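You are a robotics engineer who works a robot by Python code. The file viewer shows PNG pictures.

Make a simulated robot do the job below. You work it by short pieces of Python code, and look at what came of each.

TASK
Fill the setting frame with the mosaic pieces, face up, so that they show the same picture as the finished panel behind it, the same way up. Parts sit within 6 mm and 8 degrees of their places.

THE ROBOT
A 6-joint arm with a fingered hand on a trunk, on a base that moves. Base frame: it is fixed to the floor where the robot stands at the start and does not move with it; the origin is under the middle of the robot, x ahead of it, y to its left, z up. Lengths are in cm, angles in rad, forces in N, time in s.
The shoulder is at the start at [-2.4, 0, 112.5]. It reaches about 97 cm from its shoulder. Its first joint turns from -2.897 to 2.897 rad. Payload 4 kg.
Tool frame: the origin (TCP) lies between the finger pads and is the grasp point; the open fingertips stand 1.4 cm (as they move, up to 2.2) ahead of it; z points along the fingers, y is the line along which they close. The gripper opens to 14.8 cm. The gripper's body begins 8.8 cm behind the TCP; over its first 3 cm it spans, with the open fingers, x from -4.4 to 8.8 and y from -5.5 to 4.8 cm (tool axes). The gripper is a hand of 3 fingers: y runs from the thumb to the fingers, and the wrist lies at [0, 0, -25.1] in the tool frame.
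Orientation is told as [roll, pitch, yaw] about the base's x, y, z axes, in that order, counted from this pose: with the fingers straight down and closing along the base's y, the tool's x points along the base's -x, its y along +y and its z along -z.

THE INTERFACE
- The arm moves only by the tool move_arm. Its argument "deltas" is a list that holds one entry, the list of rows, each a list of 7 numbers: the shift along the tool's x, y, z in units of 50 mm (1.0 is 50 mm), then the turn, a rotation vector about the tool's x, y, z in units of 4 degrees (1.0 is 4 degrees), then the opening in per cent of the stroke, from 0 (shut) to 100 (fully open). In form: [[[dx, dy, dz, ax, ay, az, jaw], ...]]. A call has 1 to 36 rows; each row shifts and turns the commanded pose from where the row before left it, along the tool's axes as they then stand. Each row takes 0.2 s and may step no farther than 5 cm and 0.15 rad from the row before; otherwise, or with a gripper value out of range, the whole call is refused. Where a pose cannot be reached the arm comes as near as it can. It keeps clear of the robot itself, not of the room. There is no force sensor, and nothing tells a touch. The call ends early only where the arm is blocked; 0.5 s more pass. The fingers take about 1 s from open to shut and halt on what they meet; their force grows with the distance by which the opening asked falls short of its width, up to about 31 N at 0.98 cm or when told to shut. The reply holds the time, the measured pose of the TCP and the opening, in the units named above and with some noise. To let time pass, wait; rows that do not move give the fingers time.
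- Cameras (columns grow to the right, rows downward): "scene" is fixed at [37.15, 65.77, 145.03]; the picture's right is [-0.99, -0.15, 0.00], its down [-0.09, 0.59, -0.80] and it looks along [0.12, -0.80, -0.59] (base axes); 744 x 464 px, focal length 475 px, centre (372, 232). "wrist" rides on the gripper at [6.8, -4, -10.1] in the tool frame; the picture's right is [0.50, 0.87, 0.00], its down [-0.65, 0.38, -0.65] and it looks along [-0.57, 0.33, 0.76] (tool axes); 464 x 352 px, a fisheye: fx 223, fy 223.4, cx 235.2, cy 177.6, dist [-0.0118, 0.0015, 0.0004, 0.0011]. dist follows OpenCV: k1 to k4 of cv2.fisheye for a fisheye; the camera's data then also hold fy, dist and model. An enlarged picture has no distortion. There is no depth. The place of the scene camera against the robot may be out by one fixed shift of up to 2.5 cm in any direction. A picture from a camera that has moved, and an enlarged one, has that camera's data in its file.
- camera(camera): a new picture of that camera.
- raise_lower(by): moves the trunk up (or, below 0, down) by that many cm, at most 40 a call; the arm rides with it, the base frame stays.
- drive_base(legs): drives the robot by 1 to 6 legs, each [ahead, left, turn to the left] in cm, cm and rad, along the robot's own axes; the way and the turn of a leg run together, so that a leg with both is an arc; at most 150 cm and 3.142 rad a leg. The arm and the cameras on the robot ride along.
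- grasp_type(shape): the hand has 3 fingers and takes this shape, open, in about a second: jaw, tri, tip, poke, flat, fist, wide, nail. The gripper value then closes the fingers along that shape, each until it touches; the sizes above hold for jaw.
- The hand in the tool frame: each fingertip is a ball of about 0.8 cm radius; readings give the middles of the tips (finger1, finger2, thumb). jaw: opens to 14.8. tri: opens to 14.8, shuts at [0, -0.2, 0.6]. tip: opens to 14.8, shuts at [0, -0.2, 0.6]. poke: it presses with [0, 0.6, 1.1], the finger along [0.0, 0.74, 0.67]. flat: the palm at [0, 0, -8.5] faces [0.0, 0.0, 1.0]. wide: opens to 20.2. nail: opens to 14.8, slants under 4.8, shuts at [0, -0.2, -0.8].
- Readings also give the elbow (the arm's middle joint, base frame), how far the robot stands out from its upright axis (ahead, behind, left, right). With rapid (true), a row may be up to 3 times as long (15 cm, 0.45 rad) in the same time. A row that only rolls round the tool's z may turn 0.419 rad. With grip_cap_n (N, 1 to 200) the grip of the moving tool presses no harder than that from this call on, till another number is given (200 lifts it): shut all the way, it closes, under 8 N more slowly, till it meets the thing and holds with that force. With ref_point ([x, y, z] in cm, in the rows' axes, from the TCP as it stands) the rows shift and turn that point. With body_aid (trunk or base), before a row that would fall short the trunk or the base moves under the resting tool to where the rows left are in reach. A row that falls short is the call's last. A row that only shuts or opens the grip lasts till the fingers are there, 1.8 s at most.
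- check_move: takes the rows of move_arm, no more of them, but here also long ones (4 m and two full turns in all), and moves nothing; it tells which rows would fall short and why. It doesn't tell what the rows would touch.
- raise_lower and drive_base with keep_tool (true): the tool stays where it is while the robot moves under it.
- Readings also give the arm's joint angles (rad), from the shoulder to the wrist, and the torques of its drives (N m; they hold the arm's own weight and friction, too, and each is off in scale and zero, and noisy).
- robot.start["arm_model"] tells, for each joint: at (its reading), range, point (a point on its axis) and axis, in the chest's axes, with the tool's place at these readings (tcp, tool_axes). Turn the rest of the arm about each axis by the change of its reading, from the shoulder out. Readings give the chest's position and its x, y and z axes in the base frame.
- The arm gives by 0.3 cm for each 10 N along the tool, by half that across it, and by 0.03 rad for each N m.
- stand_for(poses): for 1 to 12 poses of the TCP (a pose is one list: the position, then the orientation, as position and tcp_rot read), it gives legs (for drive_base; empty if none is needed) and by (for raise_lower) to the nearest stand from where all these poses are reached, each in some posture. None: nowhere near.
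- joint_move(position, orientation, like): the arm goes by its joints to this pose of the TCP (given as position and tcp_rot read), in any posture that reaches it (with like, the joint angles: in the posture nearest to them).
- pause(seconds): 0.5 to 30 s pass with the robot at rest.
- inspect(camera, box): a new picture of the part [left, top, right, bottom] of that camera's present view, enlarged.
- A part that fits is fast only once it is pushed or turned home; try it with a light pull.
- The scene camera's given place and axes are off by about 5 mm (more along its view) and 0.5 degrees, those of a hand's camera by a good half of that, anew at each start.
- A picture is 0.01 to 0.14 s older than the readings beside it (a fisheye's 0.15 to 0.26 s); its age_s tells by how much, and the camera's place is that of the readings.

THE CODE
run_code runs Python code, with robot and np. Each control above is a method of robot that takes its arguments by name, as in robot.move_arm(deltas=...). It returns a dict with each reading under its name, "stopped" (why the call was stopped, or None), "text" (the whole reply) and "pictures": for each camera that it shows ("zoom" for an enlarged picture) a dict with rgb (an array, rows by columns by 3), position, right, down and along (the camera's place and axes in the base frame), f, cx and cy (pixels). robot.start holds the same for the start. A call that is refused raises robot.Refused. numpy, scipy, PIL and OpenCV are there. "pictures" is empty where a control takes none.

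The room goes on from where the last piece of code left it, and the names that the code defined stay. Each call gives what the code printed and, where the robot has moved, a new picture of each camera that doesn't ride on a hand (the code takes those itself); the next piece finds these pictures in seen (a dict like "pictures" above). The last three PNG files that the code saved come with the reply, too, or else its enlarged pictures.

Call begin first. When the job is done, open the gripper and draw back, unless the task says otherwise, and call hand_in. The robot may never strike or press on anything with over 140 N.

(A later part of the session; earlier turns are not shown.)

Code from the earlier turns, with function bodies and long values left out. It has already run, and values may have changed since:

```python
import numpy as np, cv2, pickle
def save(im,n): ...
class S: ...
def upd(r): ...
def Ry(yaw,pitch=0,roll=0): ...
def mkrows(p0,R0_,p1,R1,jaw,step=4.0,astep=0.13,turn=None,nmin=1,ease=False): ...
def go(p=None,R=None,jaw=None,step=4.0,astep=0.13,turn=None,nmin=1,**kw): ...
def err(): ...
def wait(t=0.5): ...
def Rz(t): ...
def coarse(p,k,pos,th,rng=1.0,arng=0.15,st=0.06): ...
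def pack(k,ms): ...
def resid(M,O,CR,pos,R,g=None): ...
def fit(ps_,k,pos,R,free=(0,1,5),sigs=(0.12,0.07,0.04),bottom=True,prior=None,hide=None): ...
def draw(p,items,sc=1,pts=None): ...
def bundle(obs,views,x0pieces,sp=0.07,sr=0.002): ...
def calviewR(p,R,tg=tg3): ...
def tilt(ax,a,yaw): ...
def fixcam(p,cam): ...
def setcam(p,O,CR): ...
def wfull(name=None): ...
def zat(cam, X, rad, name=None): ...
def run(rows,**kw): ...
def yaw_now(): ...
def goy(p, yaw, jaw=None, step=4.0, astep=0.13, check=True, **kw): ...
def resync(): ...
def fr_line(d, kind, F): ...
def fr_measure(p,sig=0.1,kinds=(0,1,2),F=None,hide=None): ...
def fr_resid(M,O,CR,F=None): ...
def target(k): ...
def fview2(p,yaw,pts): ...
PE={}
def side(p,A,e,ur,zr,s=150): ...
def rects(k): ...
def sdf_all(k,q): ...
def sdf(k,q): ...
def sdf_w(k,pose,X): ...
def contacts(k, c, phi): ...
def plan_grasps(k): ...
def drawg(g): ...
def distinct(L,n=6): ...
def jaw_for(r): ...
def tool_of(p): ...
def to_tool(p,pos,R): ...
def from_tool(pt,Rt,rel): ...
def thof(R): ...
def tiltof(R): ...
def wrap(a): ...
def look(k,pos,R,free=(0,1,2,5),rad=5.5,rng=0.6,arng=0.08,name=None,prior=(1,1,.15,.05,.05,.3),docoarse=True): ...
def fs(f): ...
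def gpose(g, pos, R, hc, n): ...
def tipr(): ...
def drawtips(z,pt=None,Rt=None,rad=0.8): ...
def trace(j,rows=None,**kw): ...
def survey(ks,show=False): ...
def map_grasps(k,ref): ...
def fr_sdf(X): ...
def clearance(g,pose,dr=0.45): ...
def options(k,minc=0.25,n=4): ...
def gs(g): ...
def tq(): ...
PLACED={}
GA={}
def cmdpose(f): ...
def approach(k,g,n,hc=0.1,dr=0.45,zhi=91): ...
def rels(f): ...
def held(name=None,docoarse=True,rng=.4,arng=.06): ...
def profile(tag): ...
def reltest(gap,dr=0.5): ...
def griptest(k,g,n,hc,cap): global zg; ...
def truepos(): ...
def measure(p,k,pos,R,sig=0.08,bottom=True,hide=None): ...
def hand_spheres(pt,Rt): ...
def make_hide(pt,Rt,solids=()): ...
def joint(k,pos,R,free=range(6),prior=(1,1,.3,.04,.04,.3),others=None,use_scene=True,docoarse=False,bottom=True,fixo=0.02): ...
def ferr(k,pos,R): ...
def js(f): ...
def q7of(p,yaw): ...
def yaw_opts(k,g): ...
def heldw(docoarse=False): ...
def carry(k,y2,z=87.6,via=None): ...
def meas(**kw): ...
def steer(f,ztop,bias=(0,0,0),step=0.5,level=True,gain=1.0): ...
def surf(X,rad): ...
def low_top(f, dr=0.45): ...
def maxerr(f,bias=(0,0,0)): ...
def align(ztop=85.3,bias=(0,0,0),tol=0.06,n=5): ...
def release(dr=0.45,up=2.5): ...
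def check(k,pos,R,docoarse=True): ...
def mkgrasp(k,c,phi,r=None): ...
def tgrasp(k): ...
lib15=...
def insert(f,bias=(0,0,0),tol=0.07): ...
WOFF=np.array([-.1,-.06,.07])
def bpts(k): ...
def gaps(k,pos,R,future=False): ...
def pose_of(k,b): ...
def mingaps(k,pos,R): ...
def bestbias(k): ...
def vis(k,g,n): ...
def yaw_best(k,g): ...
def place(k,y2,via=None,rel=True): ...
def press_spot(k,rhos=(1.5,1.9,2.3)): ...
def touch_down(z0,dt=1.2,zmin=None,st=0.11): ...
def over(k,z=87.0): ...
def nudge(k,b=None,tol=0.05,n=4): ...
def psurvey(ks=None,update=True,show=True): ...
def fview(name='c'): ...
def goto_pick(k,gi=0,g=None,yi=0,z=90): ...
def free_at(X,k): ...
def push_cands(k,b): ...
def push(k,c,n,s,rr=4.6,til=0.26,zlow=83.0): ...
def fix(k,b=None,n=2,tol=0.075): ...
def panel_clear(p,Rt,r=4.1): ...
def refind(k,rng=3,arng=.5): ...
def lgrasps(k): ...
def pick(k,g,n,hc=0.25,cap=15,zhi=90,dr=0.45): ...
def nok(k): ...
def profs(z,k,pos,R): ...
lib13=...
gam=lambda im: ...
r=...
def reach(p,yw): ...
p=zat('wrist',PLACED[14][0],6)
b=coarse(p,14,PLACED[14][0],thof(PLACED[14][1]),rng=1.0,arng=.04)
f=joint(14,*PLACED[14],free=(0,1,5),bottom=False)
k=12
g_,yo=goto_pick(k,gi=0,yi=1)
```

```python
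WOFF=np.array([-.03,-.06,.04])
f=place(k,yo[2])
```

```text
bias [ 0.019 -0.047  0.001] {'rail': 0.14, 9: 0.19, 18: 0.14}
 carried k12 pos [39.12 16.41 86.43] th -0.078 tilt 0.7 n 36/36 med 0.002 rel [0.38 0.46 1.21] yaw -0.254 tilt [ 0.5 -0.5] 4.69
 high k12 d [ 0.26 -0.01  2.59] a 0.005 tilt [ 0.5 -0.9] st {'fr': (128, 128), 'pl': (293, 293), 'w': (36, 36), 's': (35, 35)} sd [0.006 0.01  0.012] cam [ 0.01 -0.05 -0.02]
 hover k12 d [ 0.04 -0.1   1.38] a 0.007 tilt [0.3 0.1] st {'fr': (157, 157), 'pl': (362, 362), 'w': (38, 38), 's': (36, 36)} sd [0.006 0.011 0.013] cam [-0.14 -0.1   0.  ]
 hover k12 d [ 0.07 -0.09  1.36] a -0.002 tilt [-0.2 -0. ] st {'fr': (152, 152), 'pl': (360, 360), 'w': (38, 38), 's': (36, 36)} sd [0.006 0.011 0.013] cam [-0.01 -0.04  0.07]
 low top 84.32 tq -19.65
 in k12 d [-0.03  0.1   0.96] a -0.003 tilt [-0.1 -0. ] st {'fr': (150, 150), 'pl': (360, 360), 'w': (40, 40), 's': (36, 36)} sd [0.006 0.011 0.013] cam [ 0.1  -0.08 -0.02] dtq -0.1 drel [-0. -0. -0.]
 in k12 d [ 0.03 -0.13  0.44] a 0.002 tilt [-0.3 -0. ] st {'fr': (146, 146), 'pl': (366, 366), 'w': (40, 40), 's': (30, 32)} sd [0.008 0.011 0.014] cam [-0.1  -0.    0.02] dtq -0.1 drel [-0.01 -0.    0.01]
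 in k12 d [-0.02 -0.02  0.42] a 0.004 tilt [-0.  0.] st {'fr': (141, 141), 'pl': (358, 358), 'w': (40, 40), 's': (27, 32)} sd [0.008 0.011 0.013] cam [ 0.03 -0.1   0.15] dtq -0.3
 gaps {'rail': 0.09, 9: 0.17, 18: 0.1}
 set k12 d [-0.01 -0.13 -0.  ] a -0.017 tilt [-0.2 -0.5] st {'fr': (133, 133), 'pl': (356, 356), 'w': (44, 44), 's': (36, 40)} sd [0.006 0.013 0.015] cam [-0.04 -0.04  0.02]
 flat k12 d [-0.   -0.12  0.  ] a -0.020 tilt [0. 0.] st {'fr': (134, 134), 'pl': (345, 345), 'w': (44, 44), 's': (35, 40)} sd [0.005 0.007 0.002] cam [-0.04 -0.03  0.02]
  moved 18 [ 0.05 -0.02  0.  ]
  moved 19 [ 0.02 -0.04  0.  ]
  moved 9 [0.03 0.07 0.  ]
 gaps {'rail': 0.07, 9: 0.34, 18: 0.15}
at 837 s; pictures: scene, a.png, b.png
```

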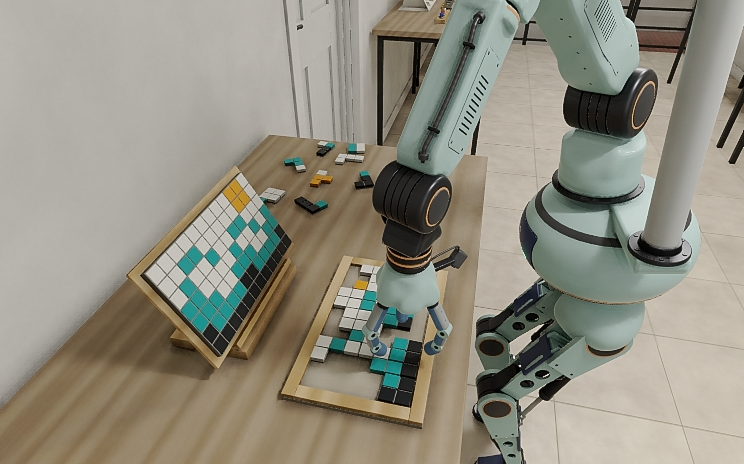

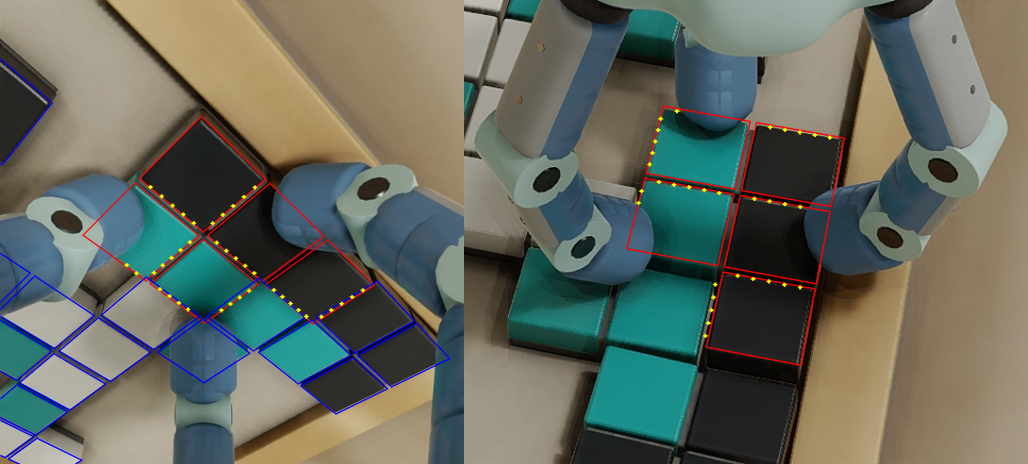

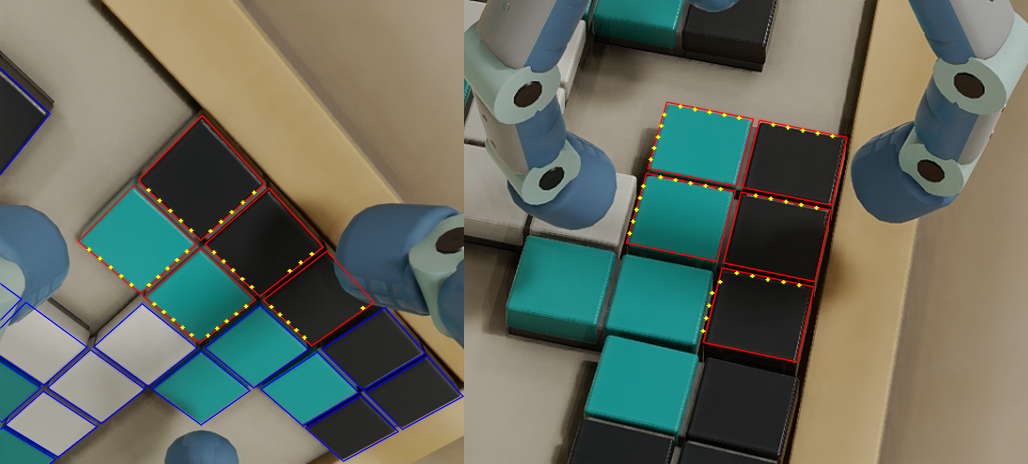

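```python
lib13=lib13.replace("gain=1.0 if i<2 else .8","gain=1.0 if (i<1 or maxerr(f,bias)>.2) else .6").replace("def align(ztop=85.3,bias=(0,0,0),tol=0.06,n=5)","def align(ztop=85.25,bias=(0,0,0),tol=0.055,n=6)"); exec(lib13)
lib15=lib15.replace("steer(f,zz,bias,step=.25)","steer(f,zz,bias,step=.25,gain=.45)").replace("steer(f,zl,bias,step=.25)","steer(f,zl,bias,step=.25,gain=.7)").replace("tol=0.07","tol=0.1"); exec(lib15)
fix(12,b=(0,-0.01,0),n=1)
```

```text
error 0.12 [(np.float64(0.06), array([-0.2, -3. ]), array([ 0., -1.]), np.float64(0.11))]
  push done -0.01 of 0.11 gap 0.26 z 83.22 dtq -0.2 [-0.01 -0.13] (36, 36) (35, 40)
  push done -0.01 of 0.11 gap -0.02 z 83.23 dtq -0.6 [-0.01 -0.13] (37, 37) (34, 39)
  push done 0.08 of 0.11 gap -0.06 z 83.23 dtq -0.2 [ 0.02 -0.05] (35, 35) (34, 39)
 set k12 d [ 0.02 -0.04  0.02] a -0.016 tilt [ 0.1 -0.8] st {'fr': (173, 173), 'pl': (253, 255), 'w': (42, 42), 's': (35, 40)} sd [0.007 0.013 0.015] cam [ 0.03 -0.07  0.03]
 flat k12 d [ 0.02 -0.05  0.  ] a -0.016 tilt [0. 0.] st {'fr': (172, 172), 'pl': (253, 256), 'w': (42, 42), 's': (35, 40)} sd [0.006 0.008 0.002] cam [ 0.03 -0.09  0.02]
 gaps {'rail': 0.1, 9: 0.27, 18: 0.15}
at 847 s; pictures: scene, a.png, b.png
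```

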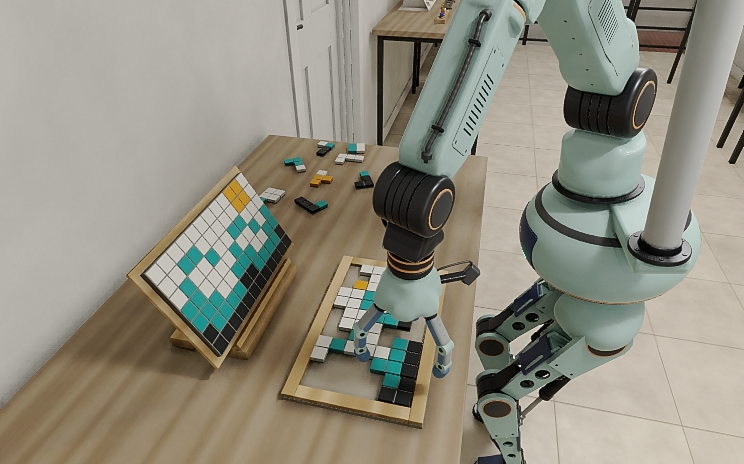

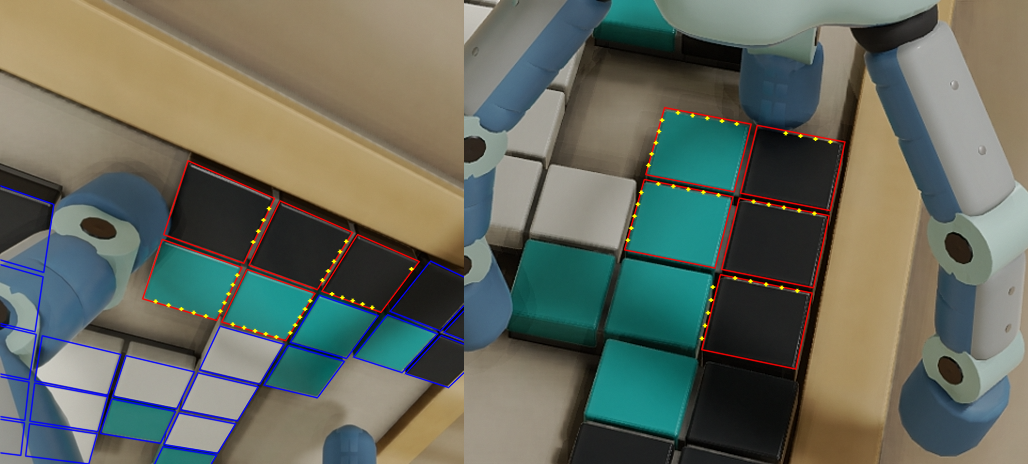

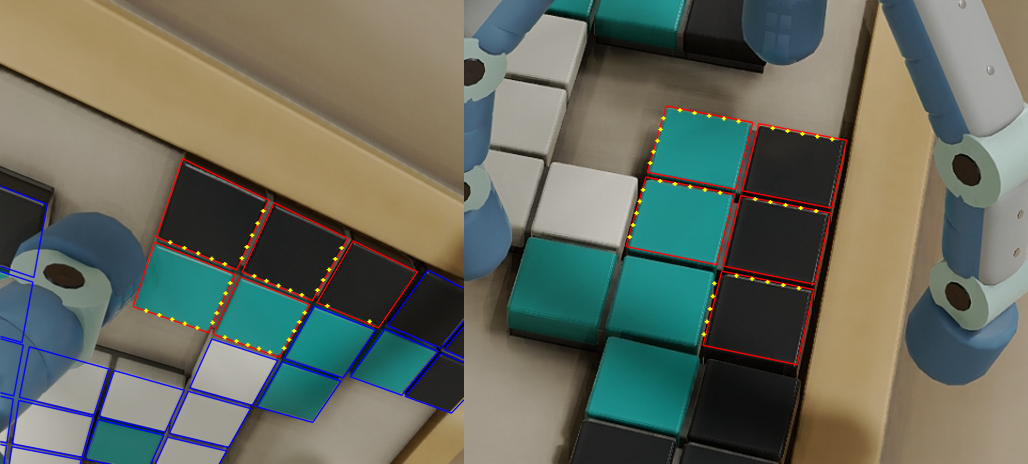

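```python
go(np.r_[S.cp[:2],90],step=2); goy((46,-20,90),-0.3,step=3.5)
k=3; g_,yo=goto_pick(k); psurvey()
if pick(k,g_,yo[0],hc=0.18): f=place(k,yo[2],via=(45,-16,(yo[1]+yo[2])/2))
```

```text
piece 3 FVF dev[-15   0  15] r2.30 cost1.9 clear 2.3 [(1.0, -0.01, 1.75, -152.0, -51.0, 20.5), (0.0, -2.11, -0.34, 88.0, -171.0, 18.0), (-1.0, -4.2, -2.44, -32.0, 69.0, 17.5)]
18:(0.03 -0.07 -0.006) 17:(0.04 -0.00 0.006) 13:(-0.03 -0.08 0.000) 19:(0.08 -0.11 -0.003) 15:(-0.03 -0.05 -0.006) mv[-0.02  0.04] 14:(-0.03 -0.03 0.009) 20:(-0.02 -0.08 0.008) 8:(-0.05 -0.00 -0.016) 16:(-0.03 -0.03 -0.011) 10:(-0.01 -0.06 -0.006) 9:(-0.00 -0.04 -0.027) mv[-0.02 -0.09] 12:(0.01 -0.07 -0.014)
 hover k3 pos [ 69.08 -55.23  83.06] th -1.843 tilt 0.0 n 45/45 med 0.005 moved [-0.04 -0.06 -0.03]
 down k3 pos [ 69.01 -55.1   83.06] th -1.841 tilt 0.0 n 49/49 med 0.006 off [0.05 0.01 0.17] 0.003 dtq -1.1
 corr off [-0.02 -0.01 -0.02]
 open rel [-0.66  1.36  0.8 ] yaw -1.837 tilt [ 0.1 -0.1]
 shut 2.39 (array([1.87, 1.87, 1.51]), array([0.36, 0.48, 0.41])) -23.31
   k3 pos [ 69.02 -55.18  83.13] th -1.849 tilt 0.5 n 34/34 med 0.006 rel [-0.66  1.38  0.91] yaw -1.845 tilt [ 0.5 -0. ]
 lift 2.32 (array([1.76, 1.87, 1.51]), array([0.48, 0.48, 0.41])) -26.7
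   k3 pos [ 69.2  -55.24  83.25] th -1.842 tilt 1.8 n 29/31 med 0.004 rel [-0.67  1.34  0.94] yaw -1.838 tilt [-1.2 -1.3]
 lift 2.31 (array([1.76, 1.87, 1.51]), array([0.48, 0.48, 0.41])) -26.79
   k3 pos [ 69.25 -55.22  83.96] th -1.840 tilt 2.3 n 28/29 med 0.002 rel [-0.69  1.35  0.98] yaw -1.835 tilt [-1.6 -1.6]
 rest 2.31 k3 pos [ 69.25 -55.22  83.96] th -1.840 tilt 2.4 n 28/28 med 0.002 rel [-0.7   1.35  0.99] yaw -1.835 tilt [-1.7 -1.7]
 bias [-0.004 -0.065 -0.002] {'rail': 0.12, 10: 0.15, 12: 0.12, 18: 0.15, 15: 0.13}
 carried k3 pos [40.67 12.42 86.68] th -0.069 tilt 2.4 n 23/24 med 0.003 rel [-0.67  1.31  0.98] yaw -1.814 tilt [-1.4 -2.1] 2.33
 high k3 d [ 0.16 -0.02  2.73] a 0.015 tilt [ 2.6 -1. ] st {'fr': (94, 94), 'pl': (436, 449), 'w': (23, 23), 's': (23, 25)} sd [0.01  0.008 0.009] cam [ 0.1   0.06 -0.04]
 hover k3 d [-0.1  -0.07  1.31] a -0.003 tilt [0.2 0.1] st {'fr': (144, 144), 'pl': (527, 542), 'w': (23, 23), 's': (18, 19)} sd [0.008 0.009 0.01 ] cam [0.02 0.11 0.01]
 hover k3 d [ 0.05 -0.14  1.37] a -0.001 tilt [-0.3 -0.1] st {'fr': (147, 147), 'pl': (518, 530), 'w': (25, 25), 's': (19, 21)} sd [0.008 0.009 0.01 ] cam [0.04 0.08 0.06]
 hover k3 d [-0.06 -0.11  1.36] a -0.003 tilt [0.1 0.2] st {'fr': (145, 145), 'pl': (530, 545), 'w': (24, 24), 's': (19, 21)} sd [0.008 0.009 0.009] cam [0.05 0.18 0.1 ]
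 hover k3 d [-0.06 -0.11  1.36] a -0.003 tilt [0.2 0.1] st {'fr': (145, 145), 'pl': (518, 533), 'w': (24, 24), 's': (18, 20)} sd [0.008 0.009 0.01 ] cam [0.05 0.18 0.1 ]
 low top 84.55 tq -18.88
 in k3 d [ 0.06 -0.08  0.96] a -0.003 tilt [-0.4 -0. ] st {'fr': (140, 140), 'pl': (503, 514), 'w': (23, 23), 's': (16, 18)} sd [0.008 0.009 0.009] cam [ 0.09 -0.03  0.02] dtq -0.2 drel [ 0.01  0.01 -0.  ]
 in k3 d [-0.01 -0.1   0.66] a -0.005 tilt [ 0.1 -0.2] st {'fr': (140, 140), 'pl': (522, 532), 'w': (23, 24), 's': (15, 17)} sd [0.011 0.01  0.01 ] cam [ 0.03 -0.05  0.05] dtq -0.3 drel [ 0.  0. -0.]
 gaps {'rail': 0.11, 10: 0.12, 12: 0.16, 18: 0.19, 15: 0.14}
 set k3 d [-0.02  0.08  0.04] a -0.034 tilt [0.7 0.3] st {'fr': (110, 110), 'pl': (485, 498), 'w': (28, 33), 's': (25, 25)} sd [0.008 0.014 0.014] cam [ 0.08 -0.03 -0.01]
 flat k3 d [-0.02  0.06  0.  ] a -0.031 tilt [0. 0.] st {'fr': (110, 110), 'pl': (480, 498), 'w': (30, 33), 's': (26, 26)} sd [0.008 0.01  0.004] cam [ 0.08 -0.06 -0.01]
  moved 8 [ 0.01 -0.05  0.  ]
  moved 16 [ 0.01 -0.05  0.  ]
  moved 10 [-0.01 -0.07  0.  ]
  moved 9 [-0.03  0.05  0.  ]
  moved 12 [0.02 0.06 0.  ]
 gaps {'rail': 0.06, 10: 0.25, 12: 0.02, 18: 0.05, 15: 0.11}
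at 889 s; pictures: scene, a.png, b.png
```

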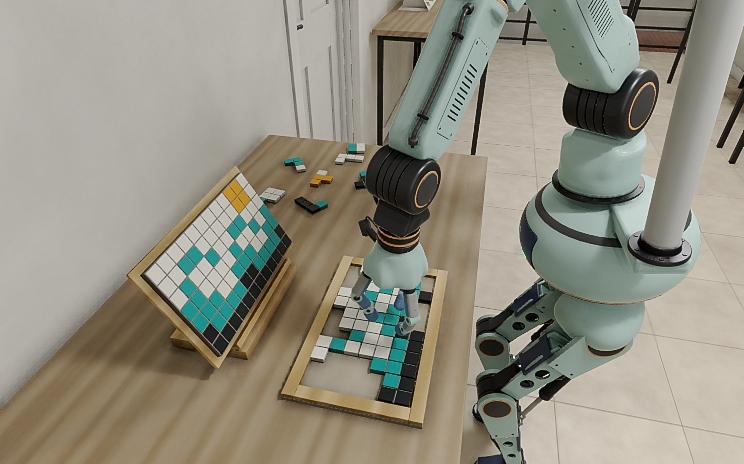

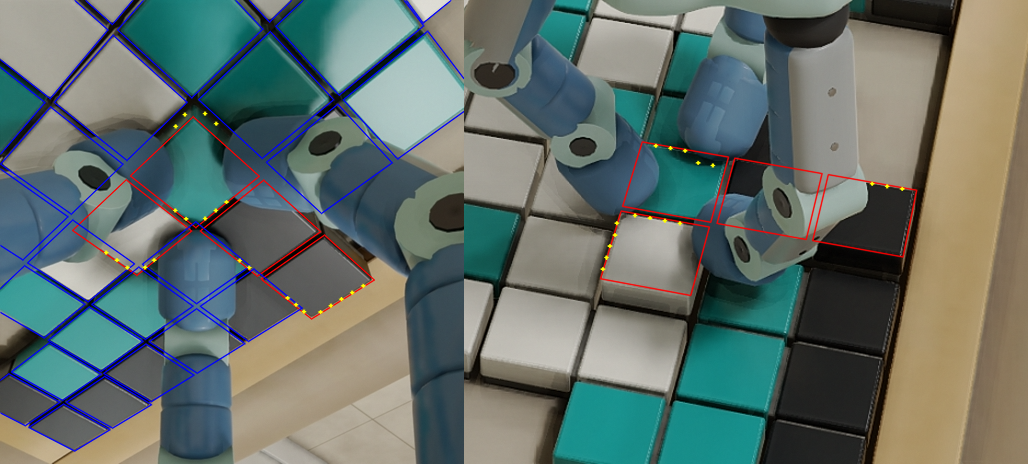

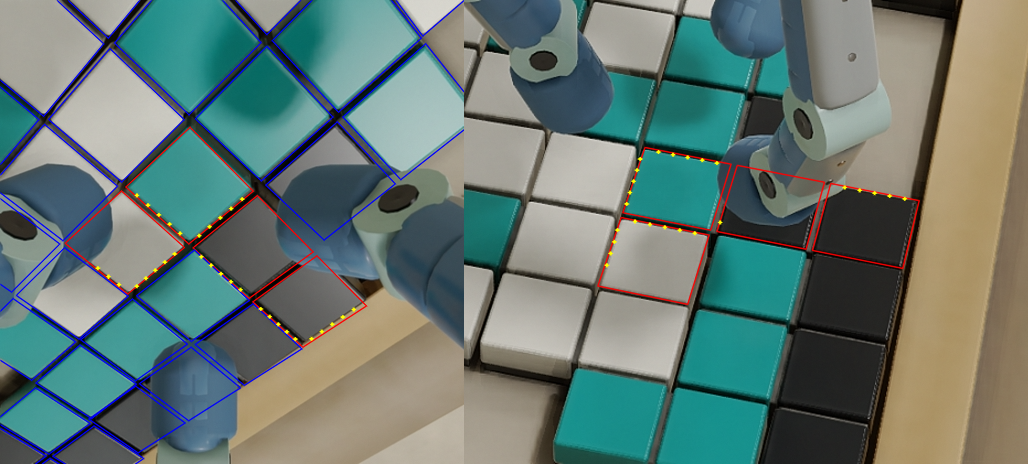

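```python
go(np.r_[S.cp[:2],90],step=2); goy((48,-24,90),-1.0,step=3.5)
k=4; g_,yo=goto_pick(k); psurvey(); fview()
if pick(k,g_,yo[0],hc=0.18): f=place(k,yo[2],via=(47,-19,yo[1]+.5))
```

```text
piece 4 FVF dev[-15   0  15] r2.30 cost1.9 clear 5.9 [(0.0, -1.96, 0.18, 97.0, -141.0, 18.5), (-1.0, -4.05, -1.91, -23.0, 99.0, 16.5)]
18:(0.03 -0.07 -0.006) 17:(0.04 -0.00 0.007) 13:(-0.03 -0.08 0.000) 19:(0.08 -0.11 -0.003) 15:(-0.03 -0.05 -0.006) 14:(-0.03 -0.03 0.009) 20:(-0.02 -0.08 0.007) 8:(-0.05 -0.01 -0.015) mv[-0.01  0.05] 16:(-0.03 -0.03 -0.010) mv[-0.01  0.05] 10:(-0.01 -0.07 -0.004) mv[0.   0.06] 9:(-0.00 -0.04 -0.028) mv[ 0.03 -0.05] 12:(0.01 -0.07 -0.015) mv[-0.02 -0.05] n30/40 3:(-0.01 0.04 -0.019)
 hover k4 pos [ 65.41 -25.4   82.86] th -2.222 tilt 0.0 n 34/34 med 0.004 moved [-0.07 -0.04 -0.23]
 down k4 pos [ 65.45 -25.41  83.1 ] th -2.221 tilt 0.0 n 33/35 med 0.008 off [-0.1   0.06 -0.01] 0.006 dtq -0.45
 corr off [ 0.02 -0.03  0.08]
 open rel [-0.69  1.4   0.7 ] yaw -0.255 tilt [-0. -0.]
 shut 2.52 (array([1.57, 1.93, 1.6 ]), array([0.46, 0.48, 0.26])) -19.23
   k4 pos [ 65.59 -25.35  83.21] th -2.240 tilt 0.4 n 24/26 med 0.005 rel [-0.68  1.39  0.79] yaw -0.276 tilt [-0.6  0.4]
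 lift 2.44 (array([1.57, 1.86, 1.46]), array([0.46, 0.51, 0.37])) -20.59
   k4 pos [ 65.38 -25.31  83.29] th -2.244 tilt 0.7 n 24/26 med 0.006 rel [-0.69  1.33  0.82] yaw -0.280 tilt [-0.8 -0.3]
 lift 2.44 (array([1.59, 1.86, 1.46]), array([0.42, 0.51, 0.37])) -22.43
   k4 pos [ 65.32 -25.33  83.95] th -2.242 tilt 2.1 n 23/24 med 0.006 rel [-0.68  1.3   0.83] yaw -0.277 tilt [-2.  -0.5]
 rest 2.44 k4 pos [ 65.32 -25.33  83.94] th -2.242 tilt 2.1 n 23/24 med 0.005 rel [-0.68  1.3   0.83] yaw -0.277 tilt [-2.1 -0.5]
 bias [ 0.007 -0.024 -0.005] {'rail': 0.12, 3: 0.26, 10: 0.12, 16: 0.14, 8: 0.14}
 carried k4 pos [37.67  6.35 86.85] th -0.095 tilt 1.0 n 20/24 med 0.005 rel [-0.59  1.21  0.69] yaw -0.270 tilt [ 1.1 -0.3] 2.44
 high k4 d [ 0.21 -0.07  2.74] a 0.008 tilt [-1.1 -2.3] st {'fr': (140, 140), 'pl': (295, 297), 'w': (18, 19), 's': (17, 18)} sd [0.016 0.012 0.013] cam [0.06 0.12 0.03]
 hover k4 d [ 0.05 -0.09  1.32] a 0.002 tilt [-0.5  0.1] st {'fr': (119, 119), 'pl': (308, 308), 'w': (22, 22), 's': (18, 18)} sd [0.01  0.014 0.014] cam [-0.06 -0.1  -0.05]
 hover k4 d [-0.03 -0.05  1.36] a -0.007 tilt [0.  0.2] st {'fr': (121, 121), 'pl': (308, 308), 'w': (22, 22), 's': (20, 20)} sd [0.009 0.013 0.013] cam [-0.06 -0.02 -0.03]
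 low top 84.59 tq -16.89
 in k4 d [-0.01 -0.05  1.  ] a -0.008 tilt [0.  0.2] st {'fr': (111, 111), 'pl': (311, 311), 'w': (22, 22), 's': (19, 20)} sd [0.009 0.013 0.013] cam [-0.01 -0.01 -0.04] dtq -0.4 drel [-0.01  0.    0.01]
 in k4 d [-0.01  0.01  0.61] a -0.010 tilt [ 0.8 -0.2] st {'fr': (110, 110), 'pl': (295, 296), 'w': (21, 21), 's': (20, 20)} sd [0.011 0.013 0.013] cam [ 0.03 -0.14 -0.01] dtq -0.1 drel [-0.01 -0.01 -0.  ]
 gaps {'rail': 0.09, 3: 0.23, 10: 0.09, 16: 0.18, 8: 0.17}
 set k4 d [0.05 0.1  0.1 ] a -0.049 tilt [ 2.4 -0.8] st {'fr': (138, 138), 'pl': (369, 376), 'w': (26, 30), 's': (22, 25)} sd [0.009 0.015 0.016] cam [-0.06 -0.05  0.06]
  moved 18 [-0.   -0.05  0.  ]
  moved 13 [ 0.01 -0.04  0.  ]
  moved 20 [-0.01 -0.05  0.  ]
  moved 10 [0.04 0.07 0.  ]
 gaps {'rail': 0.05, 3: 0.21, 10: -0.04, 16: 0.21, 8: 0.17}
at 928 s; pictures: scene, c.png, a.png, b.png
```

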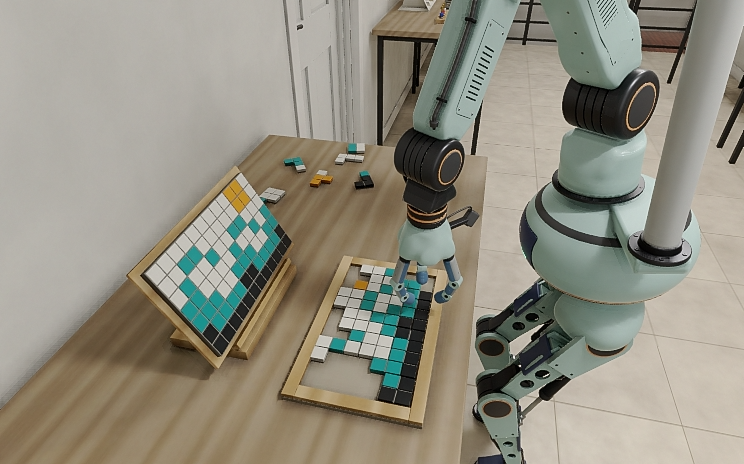

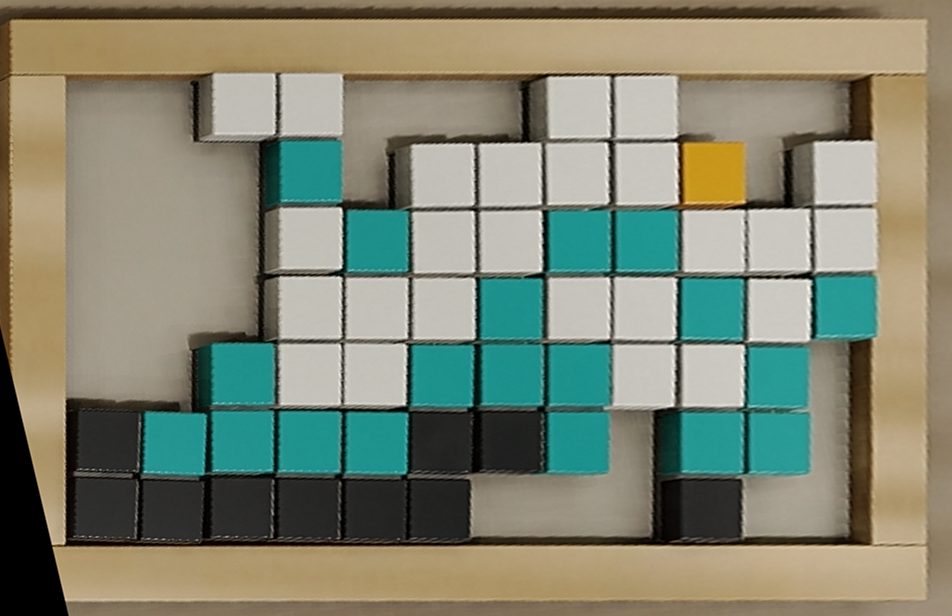

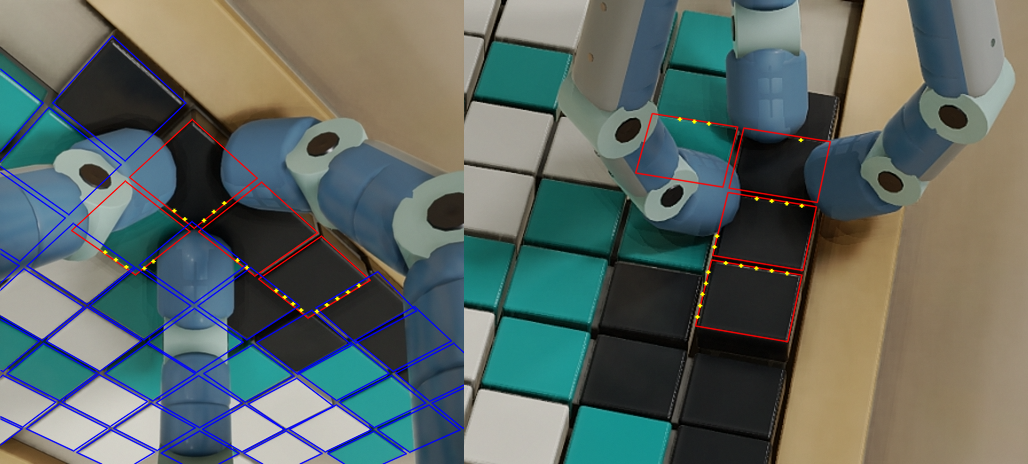

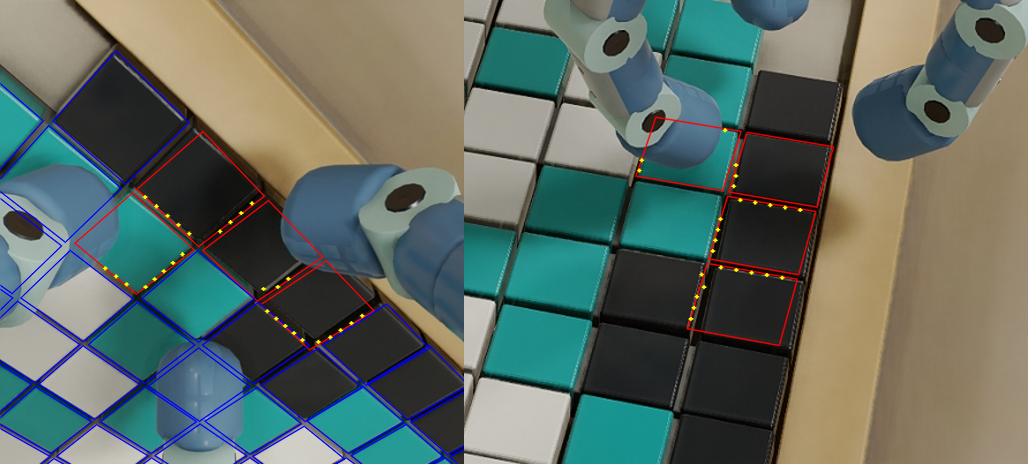

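```python
PLACED[4]=pose_of(4,(0,0.05,-0.005))
k=11; g_,yo=goto_pick(k); psurvey()
z=zat('scene',target(4),5.5); f=fit(z,4,*PLACED[4],bottom=False,sigs=(.05,.04)); print(fs(f),ferr(4,f['pos'],f['R']))
save(np.hstack([gam(z['rgb']),draw(z,[(4,f['pos'],f['R'])],1,f['Ms'][0][1]['uv'])]),'b')
```

```text
piece 11 FVF dev[-15   0  15] r2.30 cost1.9 clear 5.1 [(0.0, -0.92, 0.18, 156.0, -141.0, 18.5), (-1.0, -3.02, -1.91, 36.0, 99.0, 14.5)]
18:(0.03 -0.07 -0.007) mv[0.   0.05] 17:(0.04 -0.00 0.007) 13:(-0.03 -0.08 0.000) mv[-0.01  0.04] 19:(0.08 -0.11 -0.003) 15:(-0.03 -0.05 -0.006) 14:(-0.03 -0.03 0.009) 20:(-0.02 -0.08 0.007) mv[0.01 0.05] 8:(-0.05 -0.01 -0.015) 16:(-0.03 -0.03 -0.010) 10:(-0.01 -0.06 -0.004) mv[-0.04 -0.06] 9:(-0.00 -0.04 -0.027) 12:(0.01 -0.07 -0.013) n30/38 3:(-0.01 0.03 -0.016) 4:(-0.06 -0.00 0.012) mv[-0.06 -0.05] n20/24
k4 pos [37.61  6.68 83.9 ] th -0.070 tilt 0.0 n 27/29 med 0.007 (array([-5.52219815e-02, -4.12457902e-03,  1.42108547e-14]), np.float64(0.010136261039050964))
at 932 s; pictures: scene, b.png
```

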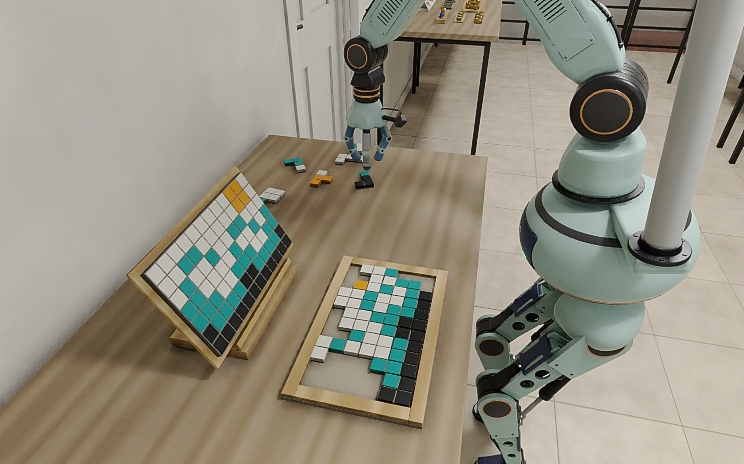

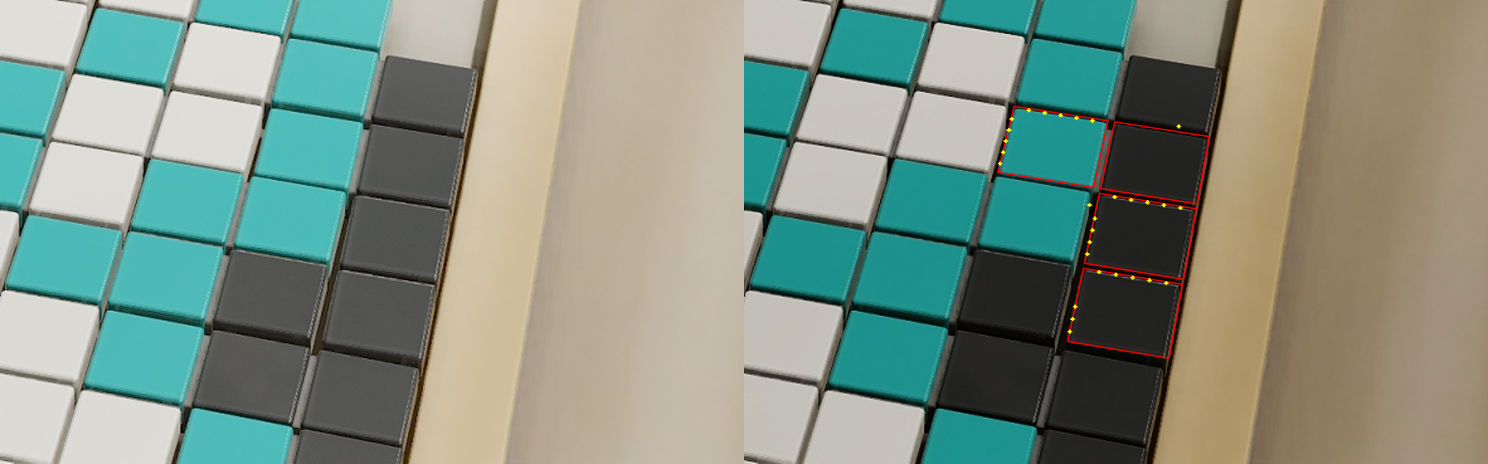

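```python
if pick(k,g_,yo[0],hc=0.22): f=place(k,yo[2])
```

```text
hover k11 pos [ 54.6  -38.69  83.07] th -1.175 tilt 0.0 n 32/32 med 0.004 moved [-0.13 -0.15 -0.02]
 down k11 pos [ 54.6  -38.69  83.09] th -1.172 tilt 0.0 n 40/41 med 0.009 off [ 0.02 -0.07 -0.12] 0.002 dtq 0.85
 corr off [-0.1   0.11  0.05]
 open rel [-1.38 -0.11  0.77] yaw -0.261 tilt [-0.  -0.1]
 shut 2.58 (array([1.81, 1.82, 1.57]), array([0.34, 0.52, 0.35])) -16.98
   k11 pos [ 54.75 -38.58  83.06] th -1.173 tilt 0.5 n 27/27 med 0.003 rel [-1.45 -0.12  0.91] yaw -0.261 tilt [ 0.3 -0.6]
 lift 2.6 (array([1.81, 1.82, 1.64]), array([0.34, 0.52, 0.36])) -18.9
   k11 pos [ 54.71 -38.56  83.26] th -1.177 tilt 2.0 n 27/27 med 0.003 rel [-1.47 -0.19  0.95] yaw -0.264 tilt [-0.6 -2. ]
 lift 2.57 (array([1.7 , 1.77, 1.64]), array([0.4 , 0.51, 0.36])) -19.36
   k11 pos [ 54.72 -38.82  83.73] th -1.174 tilt 2.9 n 25/26 med 0.003 rel [-1.45 -0.2   0.94] yaw -0.261 tilt [-2.2 -1.8]
 rest 2.57 k11 pos [ 54.73 -38.83  83.72] th -1.176 tilt 3.0 n 24/25 med 0.003 rel [-1.46 -0.19  0.96] yaw -0.263 tilt [-2.3 -1.8]
 bias [0.004 0.007 0.003] {'rail': 0.13, 16: 0.1, 8: 0.14, 17: 0.19}
 carried k11 pos [38.26 -1.75 86.59] th -0.084 tilt 2.9 n 24/24 med 0.004 rel [-1.5  -0.16  1.03] yaw -0.262 tilt [-2.6 -1.6] 2.57
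 high k11 d [0.06 0.03 2.81] a 0.002 tilt [-2.1 -2.3] st {'fr': (79, 79), 'pl': (216, 220), 'w': (25, 25), 's': (22, 22)} sd [0.007 0.01  0.008] cam [0.03 0.03 0.04]
 hover k11 d [ 0.03 -0.04  1.37] a 0.006 tilt [-0.2 -0.1] st {'fr': (54, 54), 'pl': (244, 245), 'w': (24, 24), 's': (20, 20)} sd [0.009 0.012 0.01 ] cam [-0.03 -0.12  0.02]
 hover k11 d [0.01 0.04 1.36] a 0.007 tilt [-0.3 -0.3] st {'fr': (51, 51), 'pl': (241, 242), 'w': (24, 24), 's': (20, 21)} sd [0.009 0.011 0.01 ] cam [-0.03  0.07 -0.03]
 low top 84.62 tq -15.32
 in k11 d [0.   0.01 0.87] a -0.000 tilt [0.1 0.3] st {'fr': (47, 47), 'pl': (247, 248), 'w': (24, 24), 's': (19, 19)} sd [0.01  0.011 0.009] cam [-0.02  0.03 -0.08] dtq -0.7 drel [-0.  0.  0.]
 in k11 d [-0.01  0.04  0.76] a 0.007 tilt [ 0.3 -0.1] st {'fr': (49, 49), 'pl': (244, 244), 'w': (24, 24), 's': (17, 19)} sd [0.01  0.011 0.009] cam [-0.02 -0.21  0.03] dtq 0.0 drel [ 0.01 -0.   -0.01]
 gaps {'rail': 0.1, 16: 0.07, 8: 0.09, 17: 0.21}
 set k11 d [0.06 0.08 0.01] a -0.002 tilt [-0.2 -0.9] st {'fr': (92, 92), 'pl': (308, 320), 'w': (23, 32), 's': (22, 24)} sd [0.007 0.012 0.012] cam [-0.03 -0.03 -0.08]
 flat k11 d [0.05 0.08 0.  ] a -0.002 tilt [0. 0.] st {'fr': (95, 95), 'pl': (309, 321), 'w': (17, 24), 's': (19, 19)} sd [0.008 0.008 0.003] cam [-0.03 -0.03 -0.1 ]
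 gaps {'rail': 0.18, 16: 0.06, 8: 0.09, 17: 0.13}
at 961 s; pictures: scene, a.png, b.png
```

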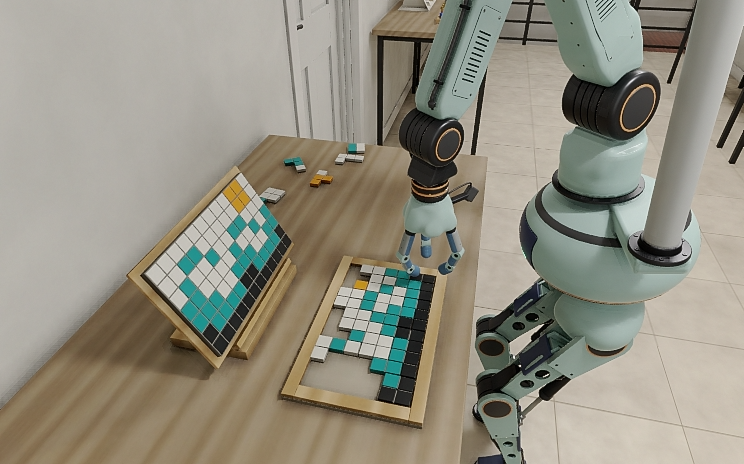

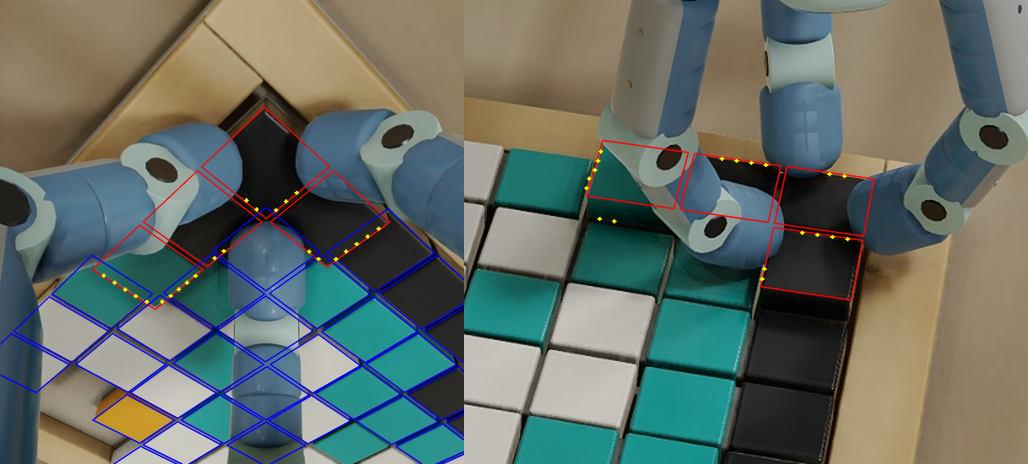

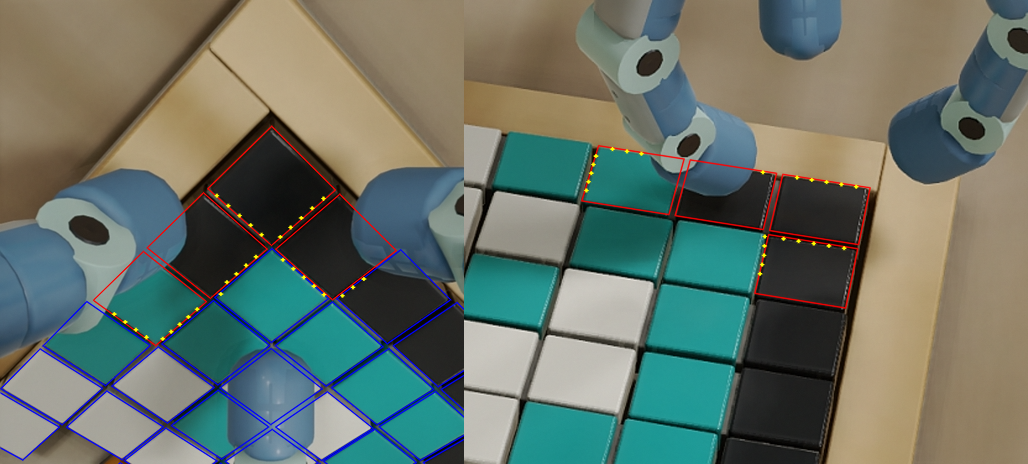

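```python
go(np.r_[S.cp[:2],90],step=2); goy((48,-24,90),-0.5,step=3.5)
k=5; g_,yo=goto_pick(k,g=tgrasp(k)); psurvey()
if pick(k,g_,yo[0],hc=0.17): f=place(k,yo[2],via=(50,-16,yo[2]))
```

```text
piece 5 man dev[0 0 0] r2.48 cost0.0 clear 2.9 [(0.0, -0.63, -0.6, 173.0, 174.0, 25.0), (-1.0, -2.72, -2.7, 53.0, 54.0, 22.0)]
18:(0.03 -0.07 -0.006) 17:(0.04 -0.00 0.007) 13:(-0.03 -0.08 0.000) 19:(0.08 -0.11 -0.004) 15:(-0.03 -0.05 -0.006) 14:(-0.03 -0.03 0.009) 20:(-0.02 -0.08 0.007) 8:(-0.05 -0.01 -0.015) 16:(-0.02 -0.02 0.002) n25/30 10:(-0.01 -0.06 -0.004) 9:(-0.00 -0.04 -0.028) 12:(0.01 -0.07 -0.013) n30/38 3:(-0.01 0.03 -0.016) mv[0.03 0.04] 4:(-0.06 -0.00 0.014) 11:(0.04 0.08 -0.000)
 hover k5 pos [ 66.12 -37.86  83.17] th -0.106 tilt 0.0 n 51/51 med 0.002 moved [ 0.06 -0.    0.08]
 down k5 pos [ 66.1  -37.82  83.14] th -0.104 tilt 0.0 n 56/56 med 0.002 off [ 0.13  0.01 -0.08] 0.005 dtq -0.19
 corr off [ 0.03 -0.   -0.  ]
 open rel [-0.13  0.08  0.77] yaw 0.520 tilt [-0.1 -0.1]
 shut 2.69 (array([1.72, 2.06, 1.7 ]), array([0.49, 0.4 , 0.33])) -20.19
   k5 pos [ 66.09 -37.97  83.15] th -0.105 tilt 0.1 n 31/32 med 0.002 rel [-0.15 -0.05  1.01] yaw 0.520 tilt [ 0.2 -0.1]
 lift 2.58 (array([1.64, 2.05, 1.7 ]), array([0.47, 0.39, 0.33])) -22.69
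   k5 pos [ 66.09 -37.87  83.02] th -0.108 tilt 0.3 n 30/31 med 0.002 rel [-0.15 -0.09  1.06] yaw 0.518 tilt [ 0.2 -0.1]
 lift 2.58 (array([1.64, 2.05, 1.7 ]), array([0.47, 0.39, 0.33])) -23.51
   k5 pos [ 66.08 -38.11  83.71] th -0.112 tilt 0.8 n 28/29 med 0.001 rel [-0.16 -0.1   1.07] yaw 0.514 tilt [ 0.8 -0.4]
 rest 2.58 k5 pos [ 66.08 -38.11  83.71] th -0.112 tilt 0.8 n 28/29 med 0.002 rel [-0.16 -0.1   1.07] yaw 0.514 tilt [ 0.8 -0.4]
 bias [-0.003 -0.024  0.005] {'rail': 0.1, 20: 0.11, 13: 0.3, 17: 0.11}
 carried k5 pos [50.37 -1.12 86.47] th -0.094 tilt 0.8 n 31/32 med 0.004 rel [-0.19 -0.1   1.13] yaw 0.509 tilt [ 0.7 -0.6] 2.58
 high k5 d [ 0.03 -0.15  2.51] a -0.011 tilt [ 0.2 -0.6] st {'fr': (70, 70), 'pl': (379, 379), 'w': (31, 32), 's': (32, 34)} sd [0.007 0.012 0.013] cam [-0.02  0.07 -0.12]
 hover k5 d [-0.01 -0.06  1.48] a 0.004 tilt [ 0.4 -0.1] st {'fr': (121, 121), 'pl': (398, 398), 'w': (29, 31), 's': (30, 32)} sd [0.007 0.012 0.013] cam [ 0.08  0.14 -0.03]
 low top 84.44 tq -19.33
 in k5 d [0.02 0.03 0.9 ] a 0.008 tilt [-0.2 -0. ] st {'fr': (126, 126), 'pl': (387, 387), 'w': (32, 33), 's': (31, 32)} sd [0.006 0.011 0.012] cam [ 0.06  0.03 -0.06] dtq 0.4 drel [-0.02 -0.01  0.02]
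 in k5 d [0.   0.04 0.59] a 0.007 tilt [ 0.2 -0.3] st {'fr': (129, 129), 'pl': (379, 379), 'w': (25, 27), 's': (23, 25)} sd [0.007 0.011 0.015] cam [-0.11  0.1   0.02] dtq 0.2 drel [ 0.03 -0.01 -0.04]
 gaps {'rail': 0.11, 20: 0.05, 13: 0.26, 17: 0.14}
 set k5 d [ 0.03 -0.06 -0.  ] a 0.000 tilt [-0. -0.] st {'fr': (99, 99), 'pl': (304, 306), 'w': (33, 33), 's': (27, 27)} sd [0.007 0.012 0.013] cam [ 0.04  0.04 -0.08]
 flat k5 d [ 0.03 -0.05  0.  ] a 0.000 tilt [0. 0.] st {'fr': (98, 98), 'pl': (304, 306), 'w': (33, 33), 's': (27, 27)} sd [0.005 0.007 0.002] cam [ 0.04  0.04 -0.08]
  moved 20 [0.02 0.04 0.  ]
 gaps {'rail': 0.08, 20: 0.18, 13: 0.31, 17: 0.1}
at 994 s; pictures: scene, a.png, b.png
```

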